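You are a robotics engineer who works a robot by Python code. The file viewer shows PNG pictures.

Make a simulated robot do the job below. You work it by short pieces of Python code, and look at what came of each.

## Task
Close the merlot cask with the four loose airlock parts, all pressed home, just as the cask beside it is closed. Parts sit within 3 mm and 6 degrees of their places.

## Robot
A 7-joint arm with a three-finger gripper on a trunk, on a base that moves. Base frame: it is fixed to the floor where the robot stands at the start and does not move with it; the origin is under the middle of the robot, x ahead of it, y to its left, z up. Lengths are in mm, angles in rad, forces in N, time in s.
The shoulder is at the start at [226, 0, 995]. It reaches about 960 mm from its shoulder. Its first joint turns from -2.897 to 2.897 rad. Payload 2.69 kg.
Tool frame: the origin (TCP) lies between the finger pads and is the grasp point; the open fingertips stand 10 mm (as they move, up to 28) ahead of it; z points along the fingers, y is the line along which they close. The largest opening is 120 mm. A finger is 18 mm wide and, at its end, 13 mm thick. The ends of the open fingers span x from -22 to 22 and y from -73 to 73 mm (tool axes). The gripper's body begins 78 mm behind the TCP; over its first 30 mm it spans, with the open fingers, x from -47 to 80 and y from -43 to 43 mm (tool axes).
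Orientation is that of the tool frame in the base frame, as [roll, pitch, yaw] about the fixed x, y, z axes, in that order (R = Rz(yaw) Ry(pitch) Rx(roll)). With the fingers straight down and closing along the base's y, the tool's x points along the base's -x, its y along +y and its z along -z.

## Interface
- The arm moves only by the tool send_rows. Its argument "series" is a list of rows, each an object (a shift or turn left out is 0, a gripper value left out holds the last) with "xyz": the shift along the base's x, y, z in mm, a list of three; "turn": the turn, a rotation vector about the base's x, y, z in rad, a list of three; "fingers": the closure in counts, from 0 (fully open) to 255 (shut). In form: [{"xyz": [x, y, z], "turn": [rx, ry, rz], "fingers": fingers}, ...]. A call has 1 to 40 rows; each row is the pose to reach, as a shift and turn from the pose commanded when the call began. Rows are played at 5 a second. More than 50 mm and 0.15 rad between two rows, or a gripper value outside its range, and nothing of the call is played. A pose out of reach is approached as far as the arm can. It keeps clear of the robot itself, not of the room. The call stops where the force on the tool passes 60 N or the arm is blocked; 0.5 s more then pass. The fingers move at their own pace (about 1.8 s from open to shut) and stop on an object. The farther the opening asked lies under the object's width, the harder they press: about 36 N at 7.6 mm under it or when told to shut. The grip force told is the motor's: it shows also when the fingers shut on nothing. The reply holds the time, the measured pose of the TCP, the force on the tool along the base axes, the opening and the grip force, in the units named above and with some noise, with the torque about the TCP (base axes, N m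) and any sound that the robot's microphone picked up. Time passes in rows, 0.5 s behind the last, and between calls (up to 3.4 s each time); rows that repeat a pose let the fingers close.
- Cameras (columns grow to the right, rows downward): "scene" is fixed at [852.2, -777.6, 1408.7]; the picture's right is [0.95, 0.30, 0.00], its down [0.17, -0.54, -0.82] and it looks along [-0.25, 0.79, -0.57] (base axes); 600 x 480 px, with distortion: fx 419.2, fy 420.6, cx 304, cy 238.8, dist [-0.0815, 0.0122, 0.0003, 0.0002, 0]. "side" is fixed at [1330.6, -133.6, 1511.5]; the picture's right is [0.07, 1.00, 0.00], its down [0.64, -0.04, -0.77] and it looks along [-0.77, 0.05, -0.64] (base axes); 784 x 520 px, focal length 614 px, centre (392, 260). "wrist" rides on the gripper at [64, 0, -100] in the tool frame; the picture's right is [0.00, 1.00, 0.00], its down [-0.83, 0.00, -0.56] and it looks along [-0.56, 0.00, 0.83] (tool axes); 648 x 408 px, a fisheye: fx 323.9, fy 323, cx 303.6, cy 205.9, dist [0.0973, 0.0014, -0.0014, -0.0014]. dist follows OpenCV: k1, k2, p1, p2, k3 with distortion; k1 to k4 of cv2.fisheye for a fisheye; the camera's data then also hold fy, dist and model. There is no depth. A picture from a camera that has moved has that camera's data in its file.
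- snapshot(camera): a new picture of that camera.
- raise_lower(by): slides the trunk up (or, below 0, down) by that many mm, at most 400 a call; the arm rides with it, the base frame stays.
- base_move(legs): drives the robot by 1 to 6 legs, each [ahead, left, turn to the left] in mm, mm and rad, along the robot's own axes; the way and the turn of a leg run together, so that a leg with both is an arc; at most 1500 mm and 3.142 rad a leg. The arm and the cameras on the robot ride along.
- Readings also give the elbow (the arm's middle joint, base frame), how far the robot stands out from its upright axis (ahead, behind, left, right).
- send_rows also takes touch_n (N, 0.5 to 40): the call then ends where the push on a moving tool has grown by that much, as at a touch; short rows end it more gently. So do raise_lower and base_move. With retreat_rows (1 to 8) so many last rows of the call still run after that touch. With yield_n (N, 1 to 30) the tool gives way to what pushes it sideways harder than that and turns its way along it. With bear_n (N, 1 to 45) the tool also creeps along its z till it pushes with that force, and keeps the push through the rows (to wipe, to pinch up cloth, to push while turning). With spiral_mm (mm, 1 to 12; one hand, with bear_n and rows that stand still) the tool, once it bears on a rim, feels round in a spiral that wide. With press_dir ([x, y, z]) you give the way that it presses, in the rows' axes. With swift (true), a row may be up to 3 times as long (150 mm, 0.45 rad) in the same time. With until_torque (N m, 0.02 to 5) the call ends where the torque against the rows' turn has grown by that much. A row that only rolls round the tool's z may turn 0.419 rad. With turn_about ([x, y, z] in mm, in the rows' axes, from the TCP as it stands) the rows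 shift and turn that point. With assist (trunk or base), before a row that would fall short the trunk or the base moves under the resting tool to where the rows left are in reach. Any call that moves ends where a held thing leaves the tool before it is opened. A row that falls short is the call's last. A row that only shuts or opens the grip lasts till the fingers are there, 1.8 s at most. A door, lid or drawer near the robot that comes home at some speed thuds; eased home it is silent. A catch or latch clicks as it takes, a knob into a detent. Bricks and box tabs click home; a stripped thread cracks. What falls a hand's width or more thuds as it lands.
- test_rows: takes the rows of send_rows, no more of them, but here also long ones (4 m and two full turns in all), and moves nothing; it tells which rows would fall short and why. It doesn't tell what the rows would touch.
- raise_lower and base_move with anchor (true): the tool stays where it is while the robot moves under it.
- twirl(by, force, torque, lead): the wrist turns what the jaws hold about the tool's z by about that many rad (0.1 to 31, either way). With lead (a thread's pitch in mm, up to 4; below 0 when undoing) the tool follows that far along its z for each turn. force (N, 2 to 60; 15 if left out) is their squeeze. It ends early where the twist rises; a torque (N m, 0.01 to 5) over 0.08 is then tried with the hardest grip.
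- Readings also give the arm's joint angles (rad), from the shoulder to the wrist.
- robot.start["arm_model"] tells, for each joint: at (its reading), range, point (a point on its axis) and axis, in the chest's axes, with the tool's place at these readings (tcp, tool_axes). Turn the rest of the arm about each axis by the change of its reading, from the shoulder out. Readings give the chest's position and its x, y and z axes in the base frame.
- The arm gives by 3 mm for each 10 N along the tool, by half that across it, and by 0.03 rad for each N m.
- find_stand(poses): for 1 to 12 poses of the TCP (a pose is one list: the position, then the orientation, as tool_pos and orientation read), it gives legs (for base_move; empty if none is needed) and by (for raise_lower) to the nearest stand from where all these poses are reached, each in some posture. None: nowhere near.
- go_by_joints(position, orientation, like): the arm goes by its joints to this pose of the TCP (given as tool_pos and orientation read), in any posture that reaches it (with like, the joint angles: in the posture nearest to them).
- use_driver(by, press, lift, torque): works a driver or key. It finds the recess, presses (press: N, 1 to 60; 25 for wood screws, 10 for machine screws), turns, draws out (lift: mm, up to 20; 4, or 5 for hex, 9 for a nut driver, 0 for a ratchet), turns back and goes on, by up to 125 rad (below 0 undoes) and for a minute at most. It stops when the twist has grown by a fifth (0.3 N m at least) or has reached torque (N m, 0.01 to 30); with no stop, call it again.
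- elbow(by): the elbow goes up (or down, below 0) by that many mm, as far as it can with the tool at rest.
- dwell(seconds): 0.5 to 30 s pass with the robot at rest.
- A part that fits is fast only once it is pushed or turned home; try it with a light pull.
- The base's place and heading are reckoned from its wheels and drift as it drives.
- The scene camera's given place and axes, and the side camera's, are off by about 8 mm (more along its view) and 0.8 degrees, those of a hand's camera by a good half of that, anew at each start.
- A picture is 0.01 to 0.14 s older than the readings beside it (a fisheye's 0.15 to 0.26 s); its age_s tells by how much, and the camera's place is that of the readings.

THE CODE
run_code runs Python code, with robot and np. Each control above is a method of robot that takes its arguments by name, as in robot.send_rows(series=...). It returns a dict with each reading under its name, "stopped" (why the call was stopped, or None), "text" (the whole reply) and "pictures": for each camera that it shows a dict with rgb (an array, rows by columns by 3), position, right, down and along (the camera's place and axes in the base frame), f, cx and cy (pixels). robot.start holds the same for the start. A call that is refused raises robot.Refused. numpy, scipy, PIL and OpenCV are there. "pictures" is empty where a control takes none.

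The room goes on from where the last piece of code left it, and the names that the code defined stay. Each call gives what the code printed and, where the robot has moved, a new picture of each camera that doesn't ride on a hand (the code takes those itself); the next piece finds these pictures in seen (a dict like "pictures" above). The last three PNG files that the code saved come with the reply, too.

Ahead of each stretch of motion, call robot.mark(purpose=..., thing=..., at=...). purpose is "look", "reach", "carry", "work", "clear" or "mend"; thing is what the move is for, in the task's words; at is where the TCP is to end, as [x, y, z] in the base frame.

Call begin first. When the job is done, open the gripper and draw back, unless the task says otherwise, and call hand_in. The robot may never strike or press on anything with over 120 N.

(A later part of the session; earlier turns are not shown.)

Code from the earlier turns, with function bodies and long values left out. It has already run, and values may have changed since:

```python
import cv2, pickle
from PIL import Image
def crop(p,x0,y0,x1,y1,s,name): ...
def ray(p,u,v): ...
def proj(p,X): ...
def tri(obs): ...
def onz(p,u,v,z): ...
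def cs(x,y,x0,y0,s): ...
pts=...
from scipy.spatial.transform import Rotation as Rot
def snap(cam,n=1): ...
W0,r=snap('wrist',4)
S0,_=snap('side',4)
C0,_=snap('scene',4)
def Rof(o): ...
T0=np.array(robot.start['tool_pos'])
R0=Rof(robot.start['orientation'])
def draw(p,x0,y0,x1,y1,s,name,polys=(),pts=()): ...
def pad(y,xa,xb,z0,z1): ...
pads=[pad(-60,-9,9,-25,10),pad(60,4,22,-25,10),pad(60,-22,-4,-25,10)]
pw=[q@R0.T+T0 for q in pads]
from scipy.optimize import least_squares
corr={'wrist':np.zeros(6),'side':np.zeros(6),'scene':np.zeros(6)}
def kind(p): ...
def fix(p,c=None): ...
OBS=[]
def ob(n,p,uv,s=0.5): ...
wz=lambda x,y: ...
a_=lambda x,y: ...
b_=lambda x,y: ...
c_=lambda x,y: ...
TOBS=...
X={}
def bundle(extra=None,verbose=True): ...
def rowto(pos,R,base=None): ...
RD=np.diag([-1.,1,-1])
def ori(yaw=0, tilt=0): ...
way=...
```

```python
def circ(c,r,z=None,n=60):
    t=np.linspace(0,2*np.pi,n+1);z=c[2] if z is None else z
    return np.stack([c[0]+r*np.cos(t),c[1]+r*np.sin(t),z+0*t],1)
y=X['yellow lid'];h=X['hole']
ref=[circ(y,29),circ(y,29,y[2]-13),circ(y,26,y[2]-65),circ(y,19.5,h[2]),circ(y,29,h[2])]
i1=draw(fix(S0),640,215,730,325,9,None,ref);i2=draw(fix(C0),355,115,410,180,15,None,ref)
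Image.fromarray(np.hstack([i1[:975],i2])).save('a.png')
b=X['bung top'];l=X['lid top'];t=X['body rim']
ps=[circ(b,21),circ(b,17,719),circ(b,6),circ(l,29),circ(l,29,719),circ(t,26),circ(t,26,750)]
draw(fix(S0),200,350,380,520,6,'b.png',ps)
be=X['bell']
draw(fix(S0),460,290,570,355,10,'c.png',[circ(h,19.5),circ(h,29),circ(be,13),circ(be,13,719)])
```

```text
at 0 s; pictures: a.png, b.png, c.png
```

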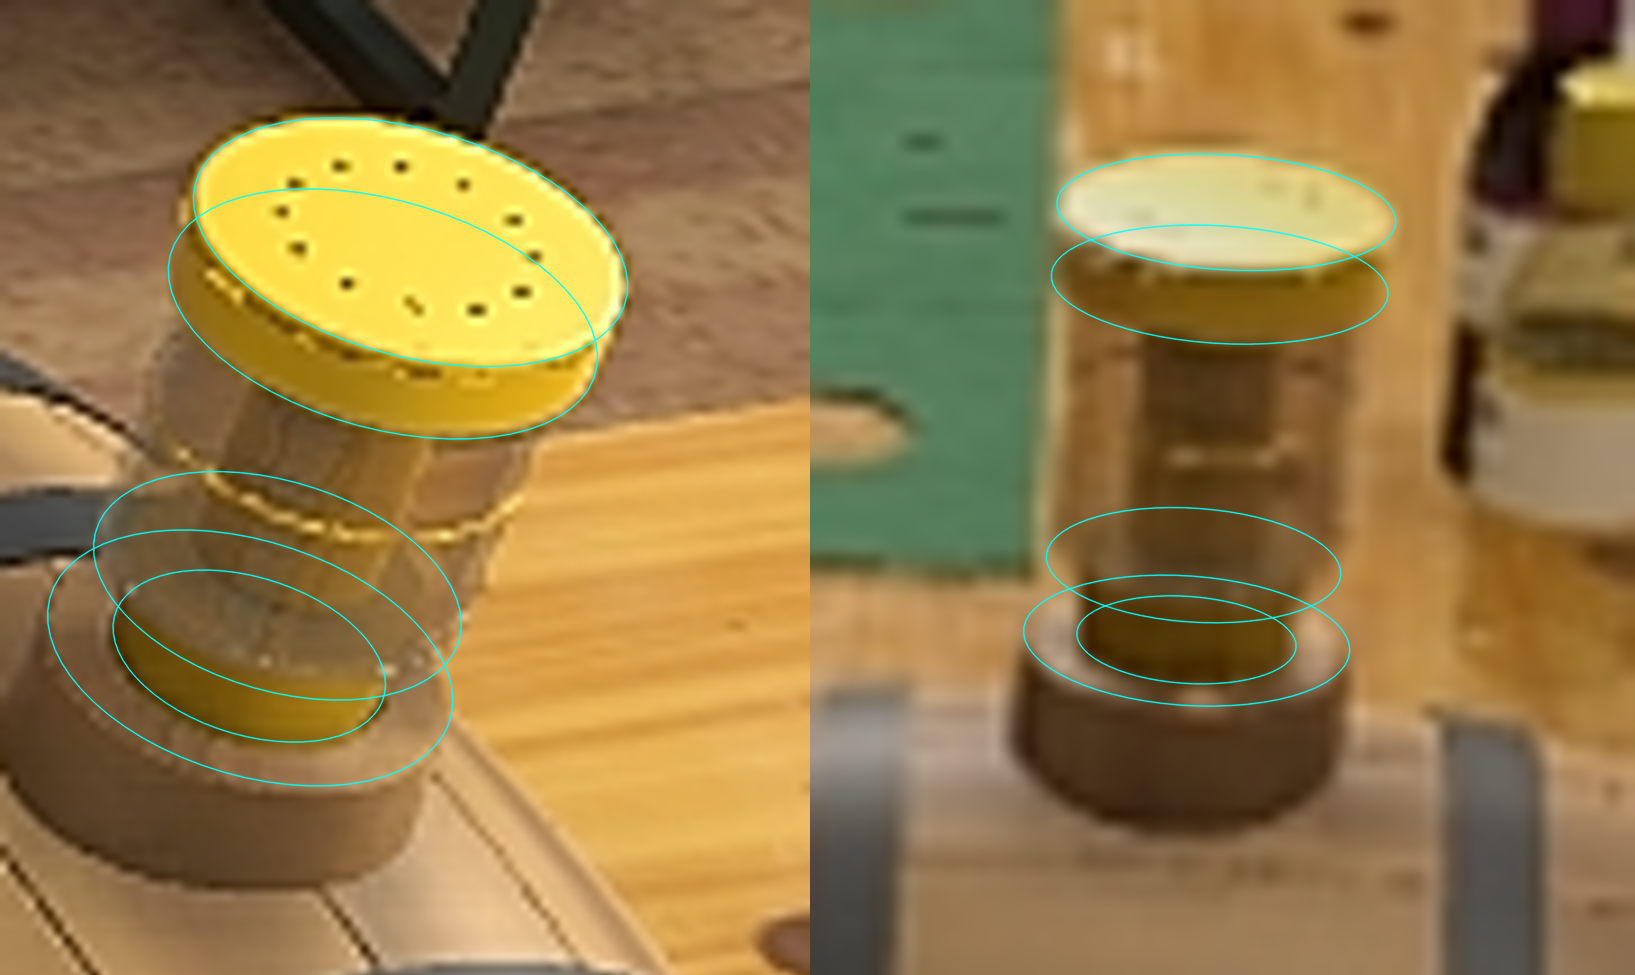

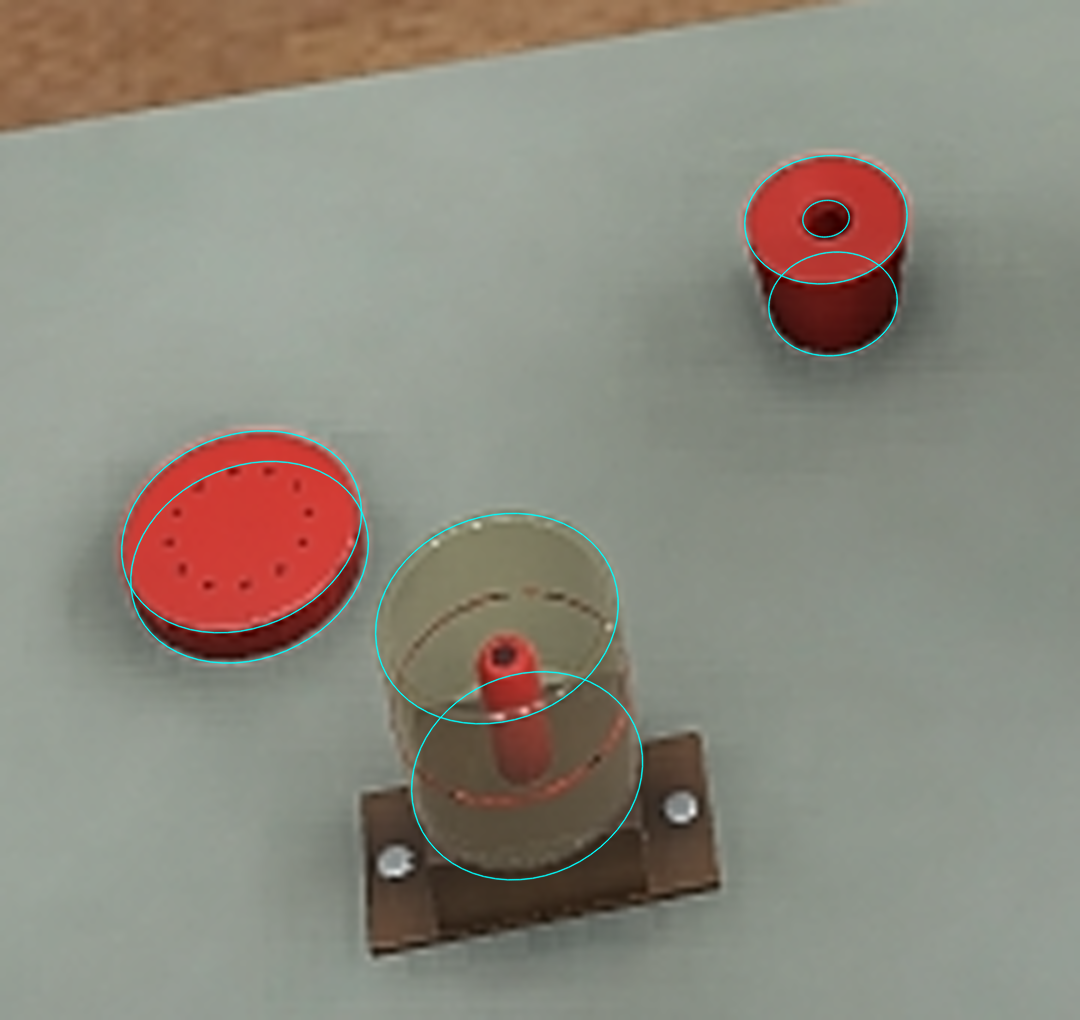

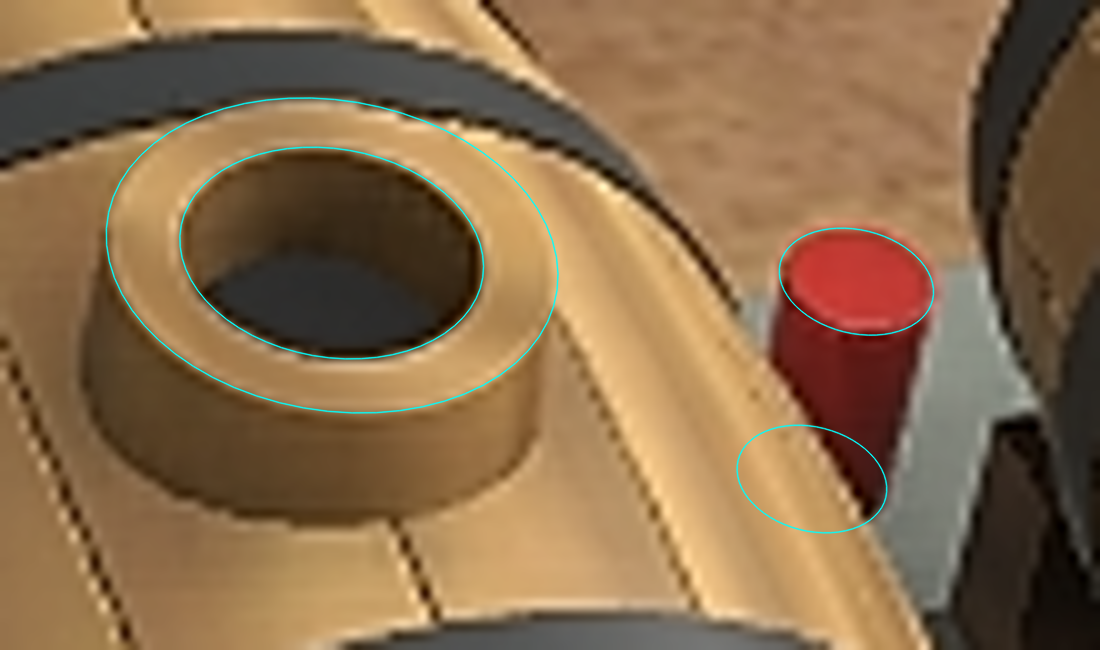

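```python
from scipy.interpolate import PchipInterpolator
st={'T':T0.copy(),'R':RD.copy(),'f':0,'last':robot.start}
def meas(r=None):
    r=r or st['last'];return np.array(r['tool_pos']),Rof(r['orientation'])
def show(r):
    print({k:r.get(k) for k in ['stopped','time','tool_pos','orientation','contact_force','ft_torque','grip_width','gripper_force','elbow','chest position']})
def plan(wps,R=None,f=None,speed=170,rs=(0,1),fs=(0,1),n=None,rad=60):
    """smooth rows through waypoints (corners rounded); R and fingers blend over the given fractions of the way"""
    Pp=[st['T']]+[np.array(w,float) for w in wps]
    dense=[Pp[0]]
    for i in range(1,len(Pp)-1):
        a,b,c=Pp[i-1],Pp[i],Pp[i+1]
        la,lc=np.linalg.norm(b-a),np.linalg.norm(c-b)
        p0=b+(a-b)/la*min(rad,la*.5);p2=b+(c-b)/lc*min(rad,lc*.5)
        for t in np.linspace(0,1,15): dense.append((1-t)**2*p0+2*t*(1-t)*b+t*t*p2)
    dense.append(Pp[-1]);dense=np.array(dense)
    s=np.r_[0,np.cumsum(np.linalg.norm(np.diff(dense,axis=0),axis=1)+1e-9)];L=s[-1]
    rv=np.zeros(3) if R is None else Rot.from_matrix(R@st['R'].T).as_rotvec()
    ang=np.linalg.norm(rv)
    if n is None: n=int(max(2,np.ceil(L/speed*5)+1,np.ceil(ang/(rs[1]-rs[0])/.08)))
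    while True:
        v=np.minimum(1,np.minimum(np.arange(n)+.6,n-np.arange(n)-.4)/2.6);u=np.cumsum(v)/v.sum()
        rows=[]
        for q in u:
            p=np.array([np.interp(q*L,s,dense[:,k]) for k in range(3)])
            a=np.clip((q-rs[0])/(rs[1]-rs[0]),0,1)
            row={'xyz':[float(x) for x in p-st['T']],'turn':[float(x) for x in rv*a]}
            if f is not None: row['fingers']=float(round(st['f']+(f-st['f'])*np.clip((q-fs[0])/(fs[1]-fs[0]),0,1)))
            rows.append(row)
        xyz=np.array([[0,0,0]]+[r['xyz'] for r in rows]);tr=np.array([[0,0,0]]+[r['turn'] for r in rows])
        if np.linalg.norm(np.diff(xyz,axis=0),axis=1).max()<48 and np.linalg.norm(np.diff(tr,axis=0),axis=1).max()<.14: return rows
        n+=1
def send(rows,**kw):
    r=robot.send_rows(series=rows,**kw);st['last']=r
    if r['stopped'] or 'bear_n' in kw or 'yield_n' in kw:
        st['T'],st['R']=meas(r)
    else:
        st['T']=st['T']+np.array(rows[-1].get('xyz',[0,0,0]));st['R']=Rot.from_rotvec(rows[-1].get('turn',[0,0,0])).as_matrix()@st['R']
    for q in rows:
        if 'fingers' in q: st['f']=q['fingers']
    print(r['text']);print('cmd',st['T'].round(1))
    return r
def big(p,name,s=2): Image.fromarray(cv2.resize(p['rgb'],None,fx=s,fy=s,interpolation=cv2.INTER_CUBIC)).save(name)
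robot.mark(purpose='reach',thing='airlock bung',at=[711,-173,770])
r=send(plan([(650,-190,890)],f=95))
W1,_=snap('wrist',3);S1,_=snap('side',3);C1,_=snap('scene',3);T1,R1=meas()
draw(fix(W1),0,0,648,408,2,'a.png',pts=list(X.values()))
```

```text
time: 2.7
tool_pos: [650.6, -189.0, 889.6]
orientation: [-3.141, -0.002, -3.14]
contact_force: [0.4, -0.7, 1.0]
ft_torque: [0.02, -0.02, 0.03]
grip_width: 75.6
gripper_force: 0.1
joint angles: [-0.538, 1.726, 1.346, 1.88, 1.349, 1.733, 1.761]
elbow: [549.2, 151.0, 1059.5]
joints allow a turn about the tool's z of: [1.222, -4.887]
trunk travel left (down, up): [-572.0, 41.0]
robot x, y, heading: [1.8, -1.0, 0.001]
stands out: [697.0, 306.0, 306.0, 306.0]
chest position: [125.7, 0.8, 995.7]
chest axes: [[1.0, 0.0, 0.0], [0.0, 1.0, 0.0], [0.0, 0.0, 1.0]]
cmd [ 650. -190.  890.]
at 3 s; pictures: scene, side, a.png
```

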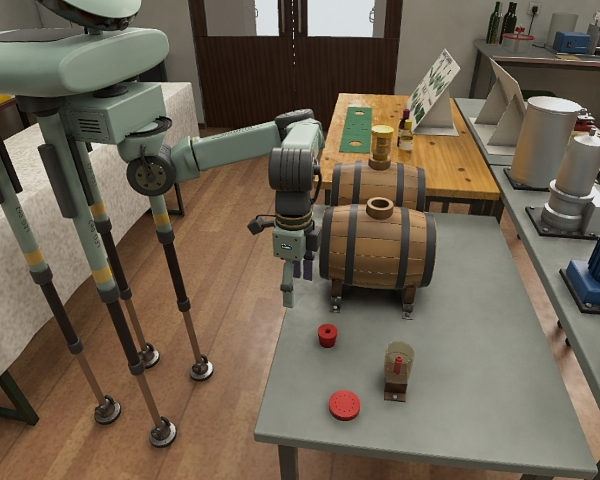

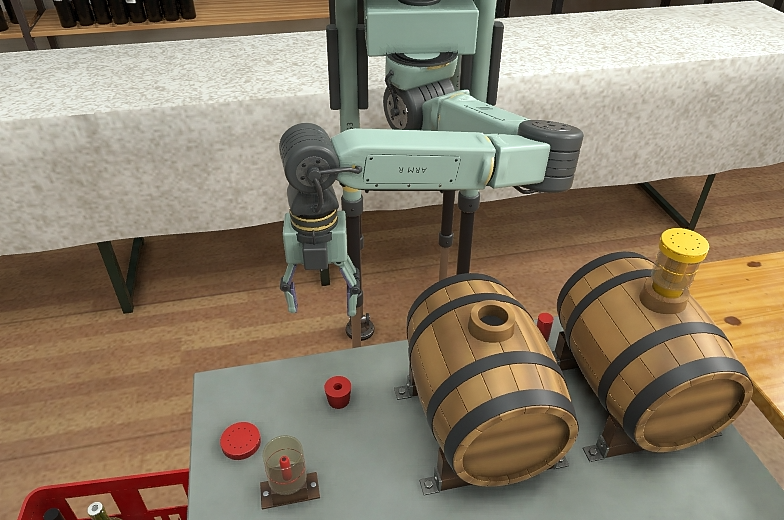

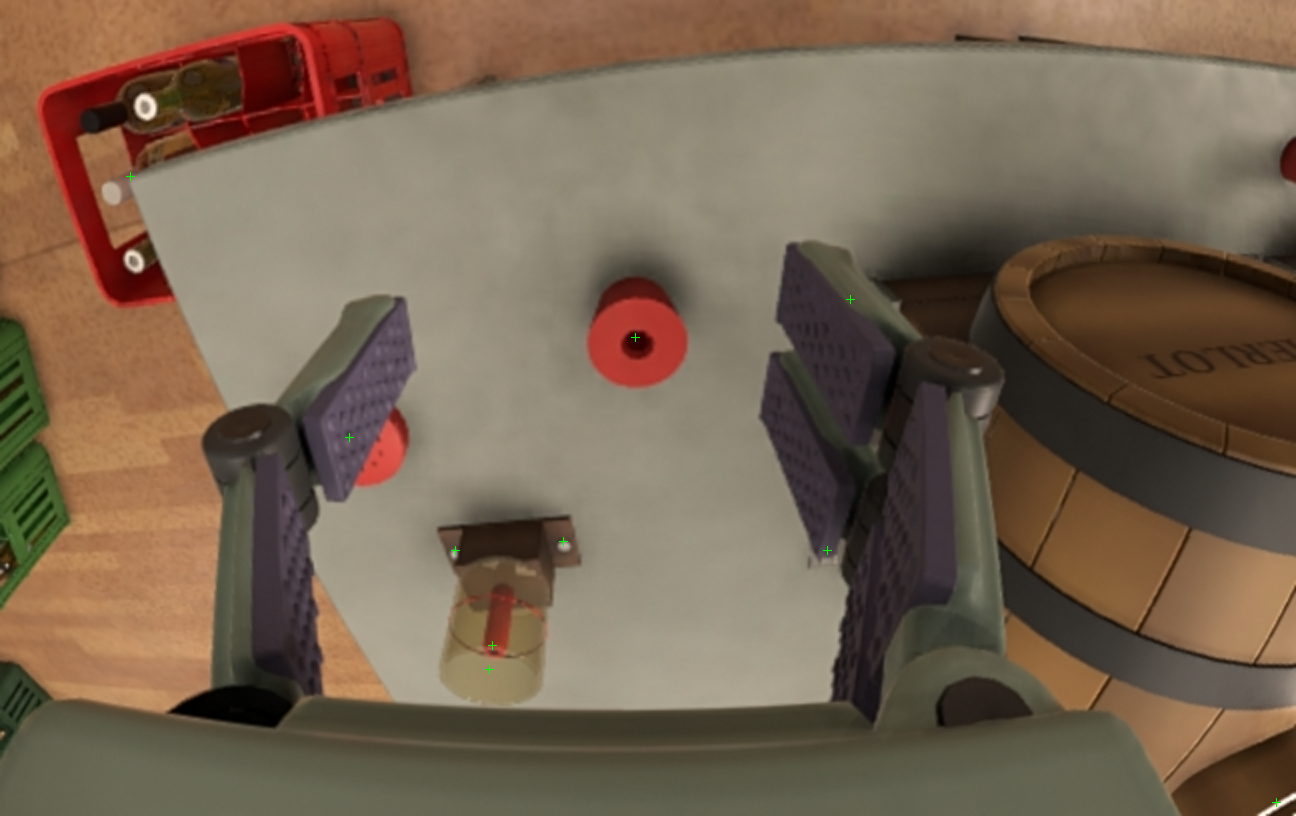

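```python
crop(W1,200,125,360,360,5,'a.png')
i1=draw(W1,140,135,220,260,7,None);i2=draw(W1,365,110,460,290,7,None)
Image.fromarray(np.hstack([np.pad(i1,((0,i2.shape[0]-i1.shape[0]),(0,0),(0,0))),i2])).save('b.png')
i1=draw(fix(S1),270,250,375,325,8,None,pts=[T1]);i2=draw(fix(C1),265,240,330,315,8,None,pts=[T1])
Image.fromarray(np.hstack([i1,i2])).save('c.png')
```

```text
at 3 s; pictures: a.png, b.png, c.png
```

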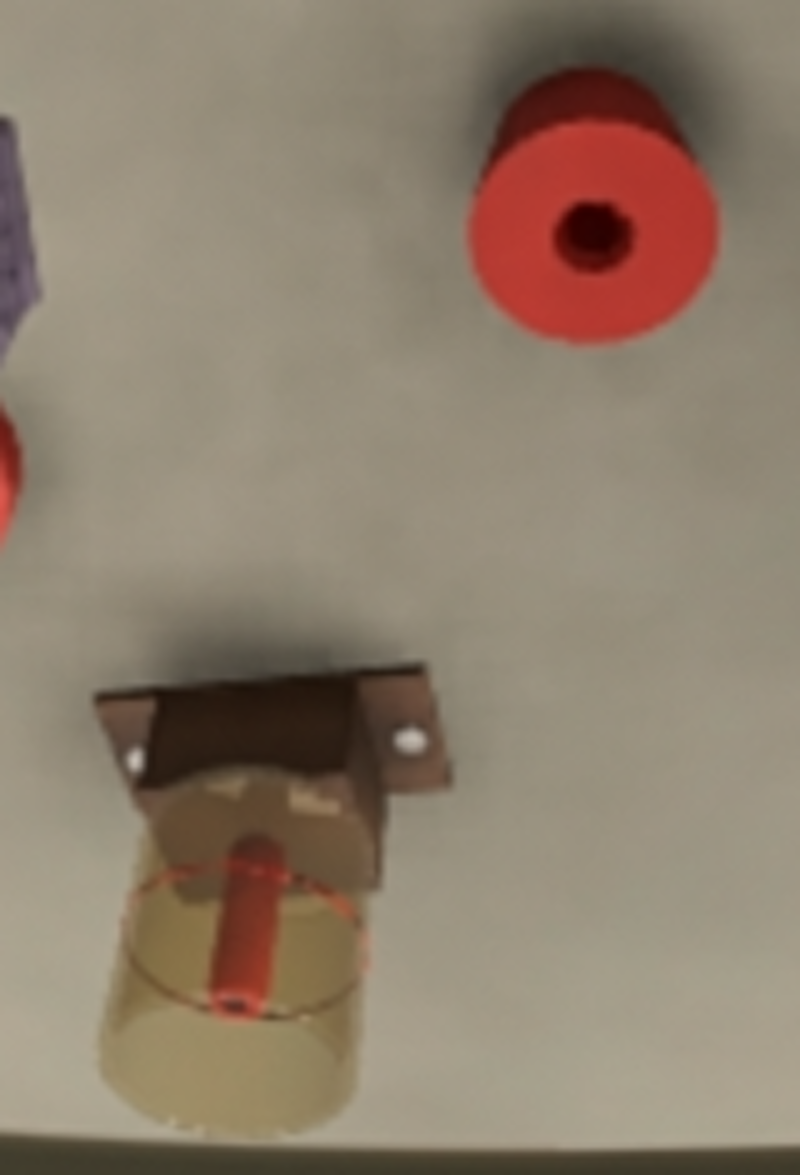

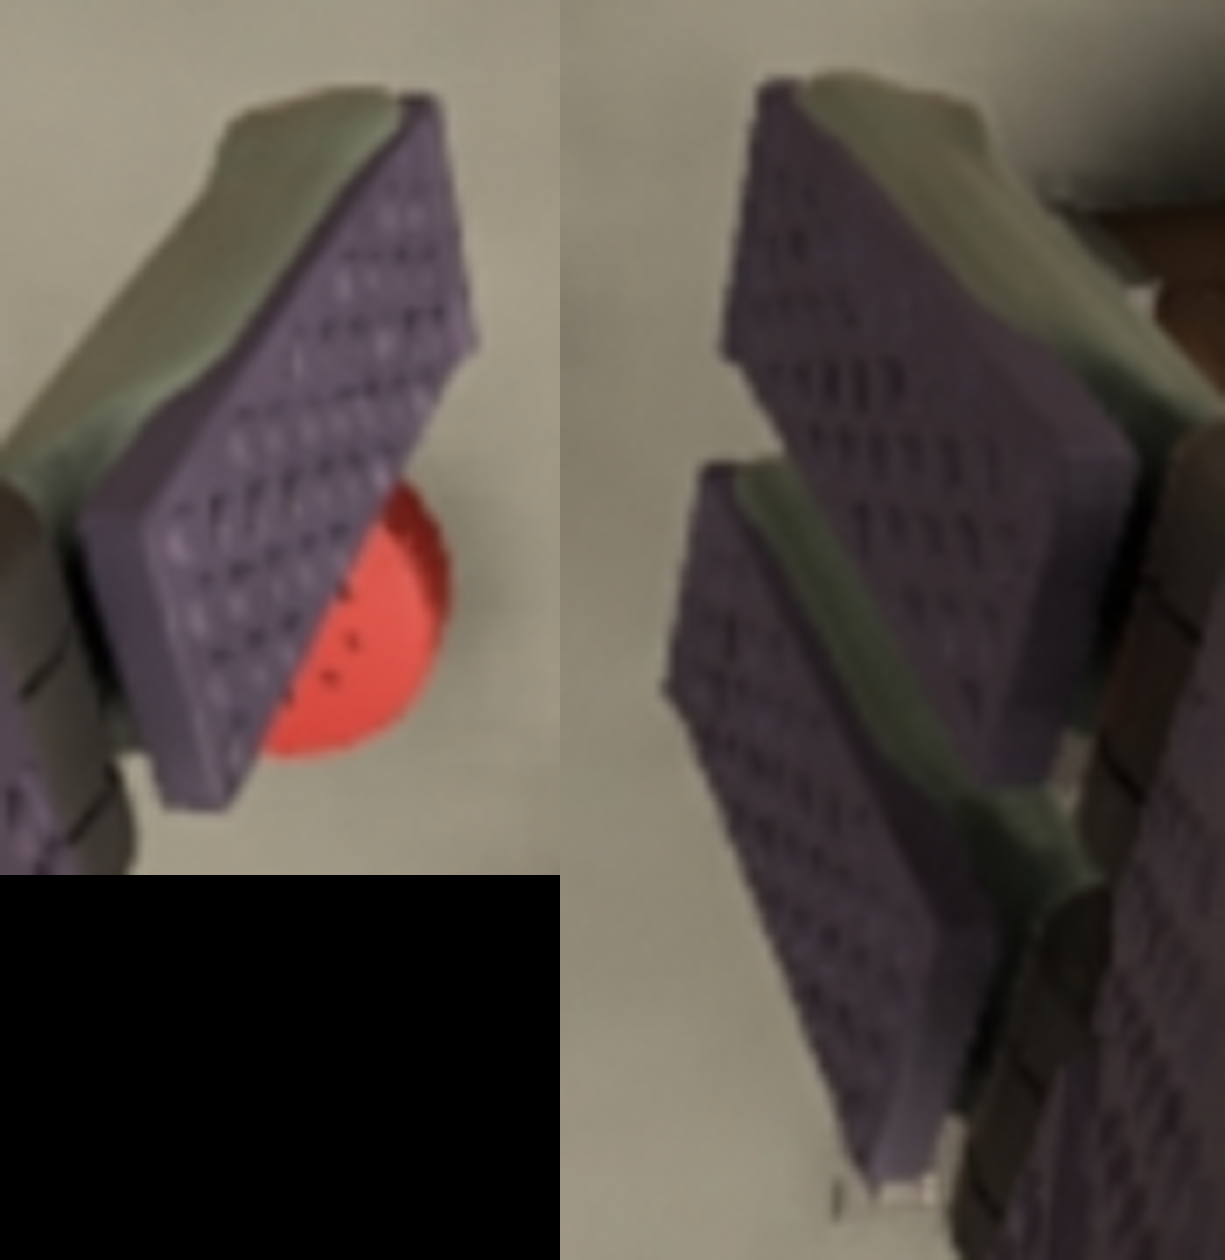

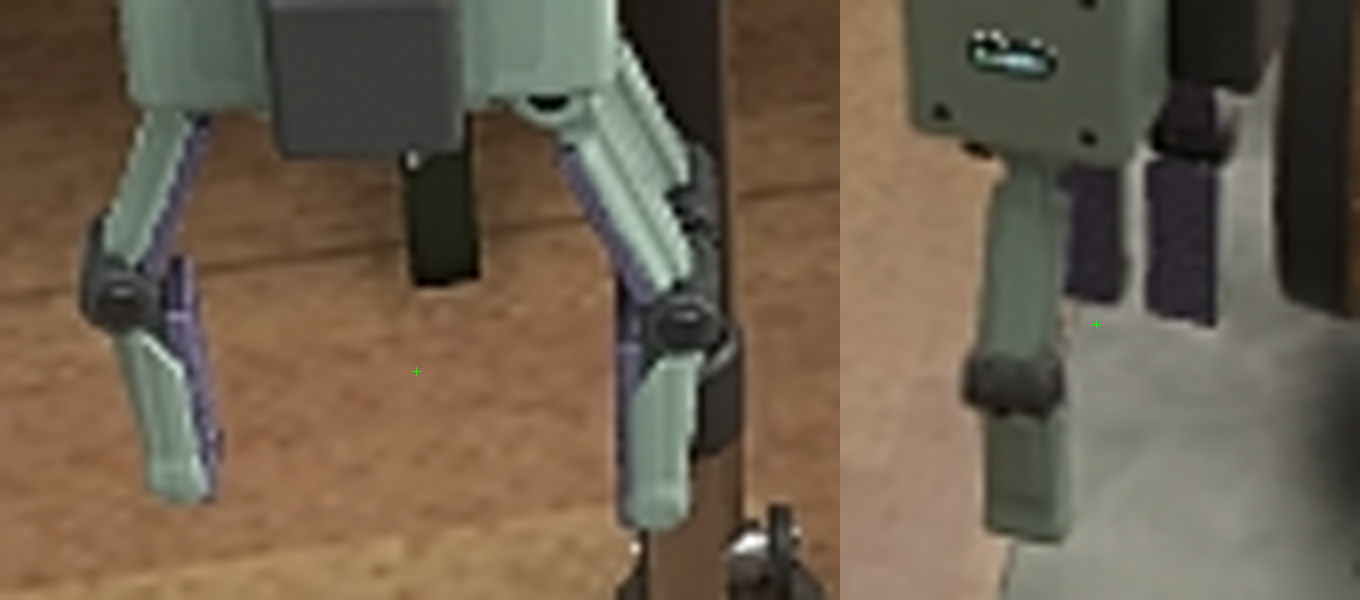

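```python
w1=lambda x,y:cs(x,y,200,125,5)
ob('bung top',W1,w1(595,236),.4);ob('screw2',W1,w1(410,741));ob('tube top',W1,w1(236,1005));ob('corner',W1,cs(131,178,0,0,2),1.0);ob('body rim',W1,w1(229,1055),1.0)
bundle()
def toolpt(p,T,R,uv,axis,val):
    o,d=ray(fix(p),*uv);o=R.T@(o-T);d=R.T@d
    return (o+d*(val-o[axis])/d[axis]).round(1)
for uv in [(438,97),(478,345),(142,520),(225,810)]: print(toolpt(W1,T1,R1,cs(*uv,140,135,7),1,-37.8))
for uv in [(760,85),(722,352),(1065,455),(985,785),(702,467),(663,690),(938,925),(875,1190)]: print(toolpt(W1,T1,R1,cs(uv[0]-560,uv[1],365,110,7),1,37.8))
print(toolpt(S1,T1,R1,cs(213,500,270,250,8),0,-9),toolpt(S1,T1,R1,cs(622,527,270,250,8),0,-22))
print(toolpt(C1,T1,R1,cs(1215-840,326,265,240,8),1,37.8),toolpt(C1,T1,R1,cs(1147-840,317,265,240,8),1,37.8),toolpt(C1,T1,R1,cs(1025-840,537,265,240,8),1,-50.8))
```

```text
bell [600.5 186.1 769.3] [3.6 2.8 4.1]
body rim [ 866.7 -239.8  813. ] [1.6 0.9 1.6]
boltB [872.1 -45.5 726.5] [1.8 1.1 2. ]
boltF [706.5 -69.8 726.6] [1.3 1.  2. ]
bung top [ 714.6 -171.7  754.8] [0.9 0.5 1.8]
corner [ 643.4 -410.9  717. ] [1.1 1.5 1.9]
hole [773.9  40.  955.5] [2.1 1.6 2.1]
lid top [ 784.2 -316.9  732.6] [1.4 1.1 1.9]
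screw [ 872.3 -272.3  727.2] [1.6 1.1 2. ]
screw2 [ 863.2 -207.1  727.2] [1.5 0.8 2. ]
tube top [ 867.3 -239.9  799.6] [1.5 0.8 1.5]
yellow lid [ 736.4  288.7 1035.4] [3.1 3.2 2.6]
wrist [ 1.2  2.9 -2.2] [-0.46  0.82  0.01]
side [ 1.6 -0.5 -5.8] [ 0.25  0.23 -0.19]
scene [ 1.2 -3.9  0.1] [-0.02  0.31  0.69]
L 46.549372103037676 cost 29.897151033712394 [(((-9, -60, 10), 'wrist'), array([1.8, 3.2])), (((22, 60, 10), 'wrist'), array([ 1.4, -1.7])), (((4, 60, 10), 'wrist'), array([-1.9,  1.5])), (((-22, 60, 10), 'wrist'), array([-2. ,  1.7]))]
[ 12.1 -37.8  11.4]
[ -4.4 -37.8  11.7]
[ 14.6 -37.8 -34.2]
[ -0.6 -37.8 -34.3]
[22.  37.8 16.7]
[ 5.3 37.8 16.1]
[ 24.   37.8 -30.5]
[  8.5  37.8 -31.2]
[-2.7 37.8 16.4]
[-19.6  37.8  16.5]
[  0.3  37.8 -30.6]
[-15.   37.8 -32.4]
[ -9.  -38.9  24.1] [-22.   38.1  23.3]
[-22.8  37.8  24.1] [-4.8 37.8 25.4] [ -2.4 -50.8  21.2]
at 3 s; pictures: none, as the robot has not moved
```

```python
robot.mark(purpose='reach',thing='airlock bung',at=[714.6,-171.7,771])
r=send(plan([(714.3,-172.2,825),(714.3,-172.2,771)],f=120,speed=130,rad=35))
W2,_=snap('wrist',3);S2,_=snap('side',3);C2,_=snap('scene',3);T2,R2=meas()
b=X['bung top'];ps=[circ(b,21),circ(b,17,b[2]-34),circ(b,6.5)]
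draw(fix(W2),170,60,450,300,4,'a.png',ps)
i1=draw(fix(S2),290,340,390,420,8,None,ps,pts=[T2]);i2=draw(fix(C2),295,280,365,360,8,None,ps,pts=[T2])
Image.fromarray(np.hstack([i1,i2])).save('b.png')
```

```text
time: 4.7
tool_pos: [713.5, -173.1, 770.0]
orientation: [3.14, 0.001, -3.136]
contact_force: [0.5, 1.1, 0.0]
ft_torque: [0.01, -0.03, -0.04]
grip_width: 63.5
gripper_force: 0.0
joint angles: [-0.531, 1.58, 1.55, 1.742, 1.559, 1.592, 1.927]
elbow: [555.8, 150.8, 999.9]
joints allow a turn about the tool's z of: [1.047, -4.887]
trunk travel left (down, up): [-572.0, 41.0]
robot x, y, heading: [1.8, -1.0, 0.001]
stands out: [761.0, 306.0, 306.0, 306.0]
chest position: [125.7, 0.8, 995.7]
chest axes: [[1.0, 0.0, 0.0], [0.0, 1.0, 0.0], [0.0, 0.0, 1.0]]
cmd [ 714.3 -172.2  771. ]
at 5 s; pictures: scene, side, a.png, b.png
```

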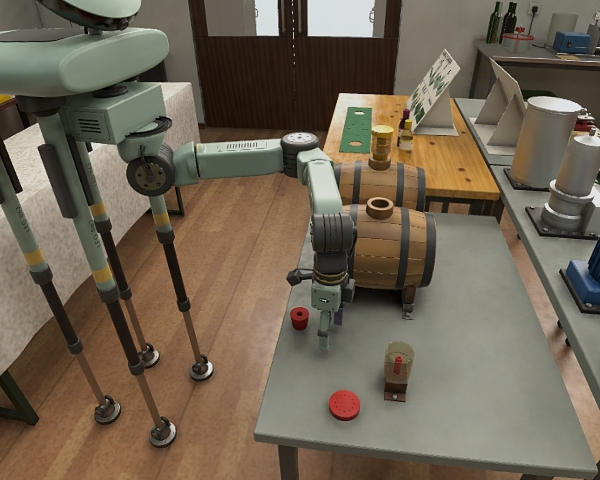

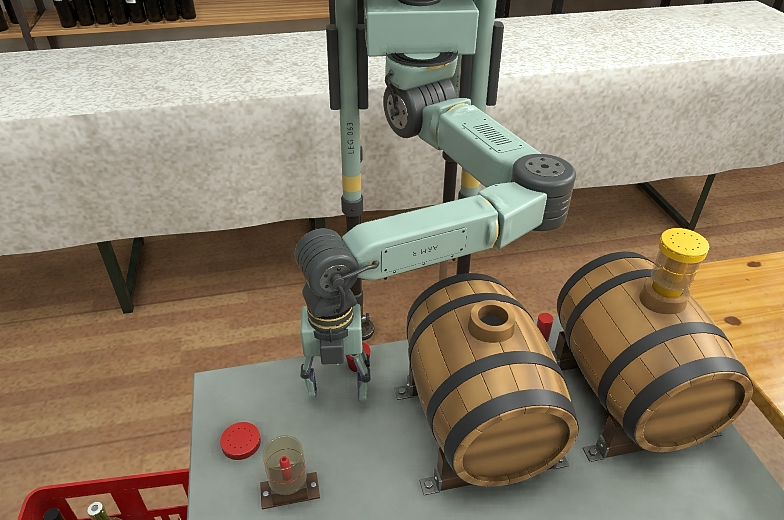

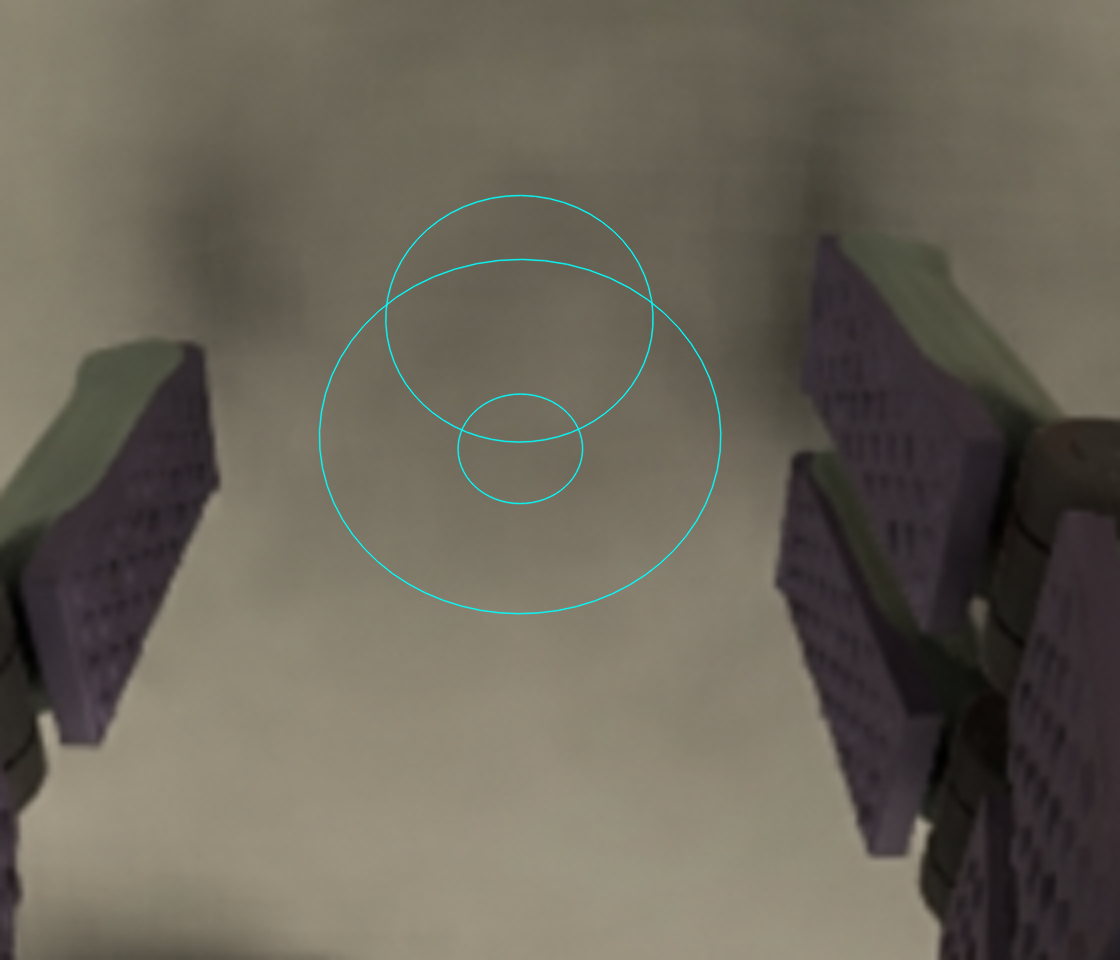

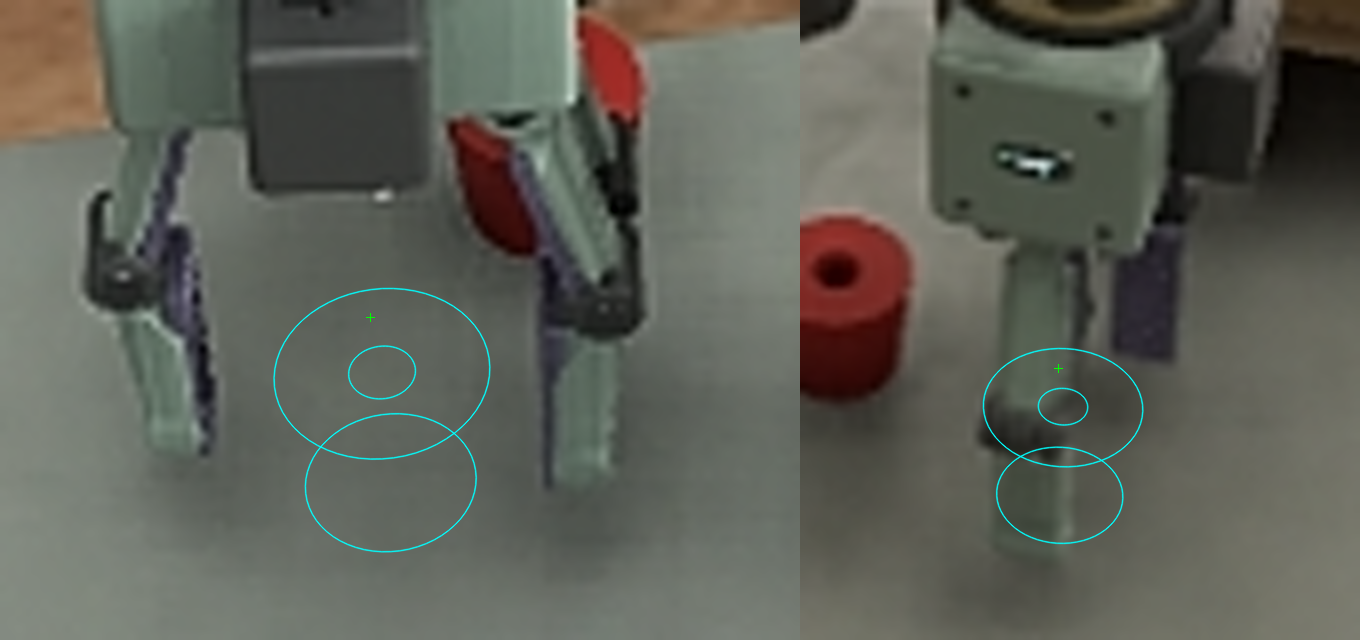

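```python
W2,_=snap('wrist',3);S2,_=snap('side',3);C2,_=snap('scene',3)
uv=cs(836-800,269,295,280,8)
nb=onz(fix(C2),*uv,754.8);print(nb)
ps=[circ(nb,21),circ(nb,17,nb[2]-34),circ(nb,6.5)]
draw(fix(W2),0,0,648,408,2,'a.png',ps)
i1=draw(fix(S2),320,320,400,400,8,None,ps);i2=draw(fix(C2),265,280,345,360,8,None,ps)
Image.fromarray(np.hstack([i1,i2])).save('b.png')
d1=np.abs(S2['rgb'].astype(int)-S0['rgb']).max(2);d2=np.abs(C2['rgb'].astype(int)-C0['rgb']).max(2)
Image.fromarray(np.clip(np.hstack([d1[:480],d2])*3,0,255).astype(np.uint8)).save('c.png')
```

```text
[ 642.01671722 -140.18385697  754.8       ]
at 5 s; pictures: a.png, b.png, c.png
```

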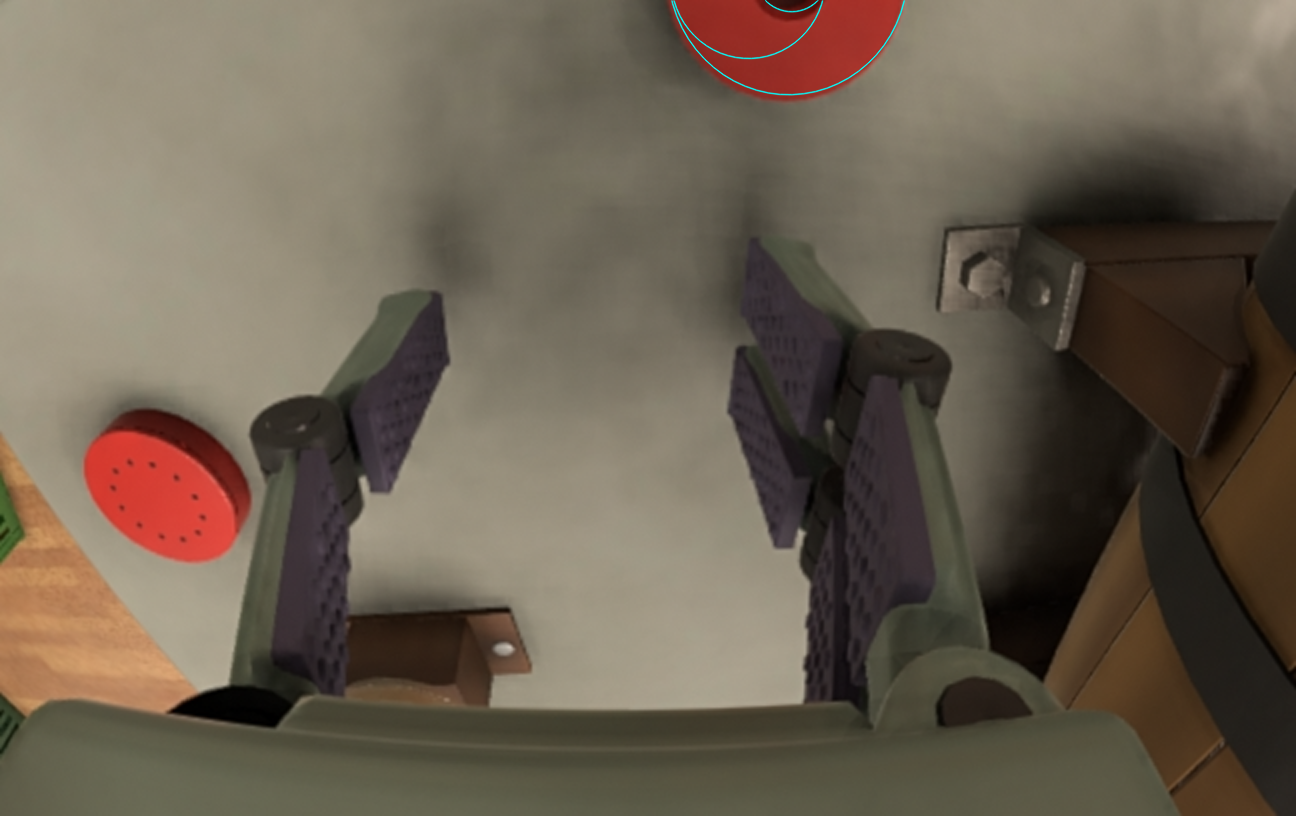

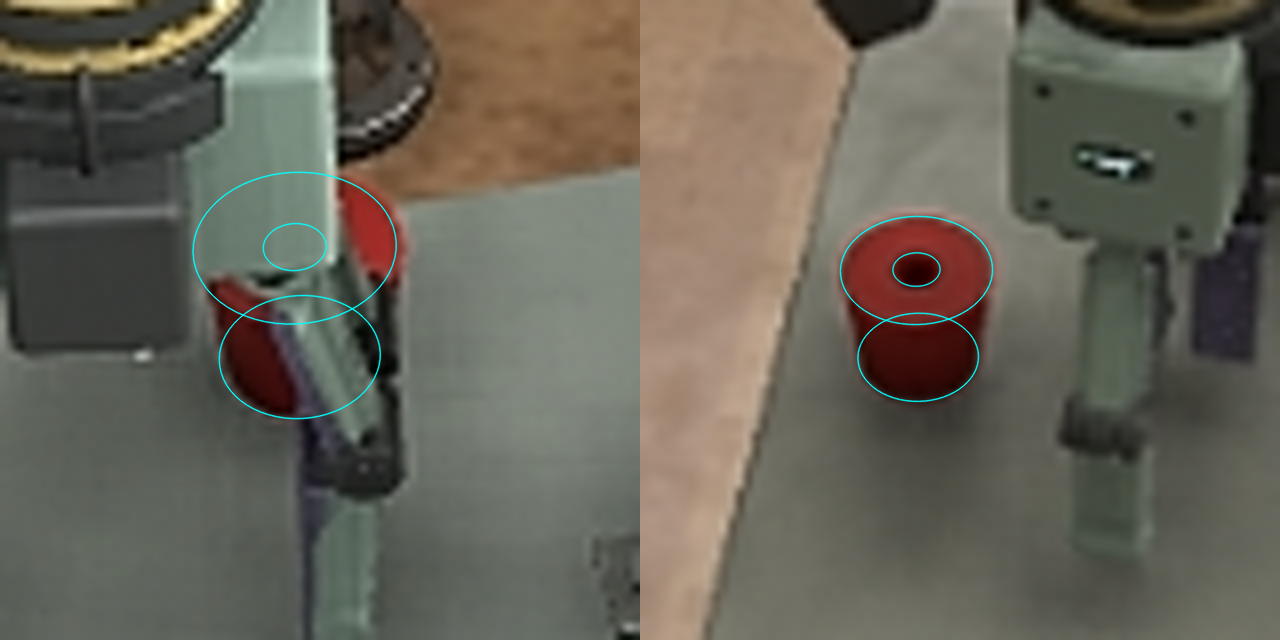

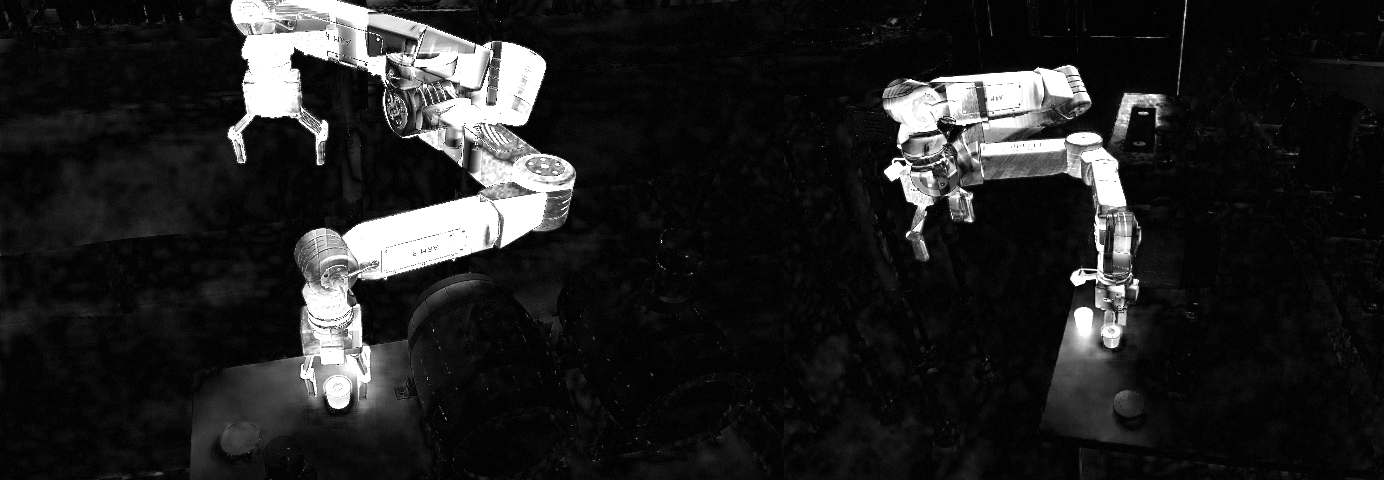

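```python
ob('lid top',W2,cs(160,503,0,0,2),.7);ob('screw2',W2,cs(504,649,0,0,2),.6);ob('boltF',W2,cs(986,275,0,0,2),1.2)
bundle(verbose=False)
robot.mark(purpose='reach',thing='airlock bung',at=[642.5,-140,771])
r=send(plan([(712,-171,812),(645,-141,812),(642.5,-140,800)],speed=130,rad=25))
W3,_=snap('wrist',3);S3,_=snap('side',3);C3,_=snap('scene',3);T3,R3=meas()
nb=onz(fix(C2),*uv,X['bung top'][2]);print(nb)
ps=[circ(nb,21),circ(nb,17,nb[2]-34),circ(nb,6.5)]
draw(fix(W3),170,60,450,300,4,'a.png',ps)
i1=draw(fix(S3),310,300,410,380,8,None,ps,pts=[T3]);i2=draw(fix(C3),265,260,335,340,8,None,ps,pts=[T3])
Image.fromarray(np.hstack([i1,i2])).save('b.png')
```

```text
time: 6.4
tool_pos: [641.3, -139.9, 800.7]
orientation: [3.14, 0.003, -3.136]
contact_force: [-0.2, 0.3, 0.0]
ft_torque: [0.02, 0.03, 0.04]
grip_width: 63.5
gripper_force: 0.1
joint angles: [-0.691, 1.618, 1.492, 2.028, 1.494, 1.621, 1.798]
elbow: [528.0, 205.0, 1014.9]
joints allow a turn about the tool's z of: [1.047, -4.887]
trunk travel left (down, up): [-572.0, 41.0]
robot x, y, heading: [1.8, -1.0, 0.001]
stands out: [689.0, 306.0, 306.0, 306.0]
chest position: [125.7, 0.8, 995.7]
chest axes: [[1.0, 0.0, 0.0], [0.0, 1.0, 0.0], [0.0, 0.0, 1.0]]
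cmd [ 642.5 -140.   800. ]
[ 641.85241177 -140.19441446  754.45961272]
at 6 s; pictures: scene, side, a.png, b.png
```

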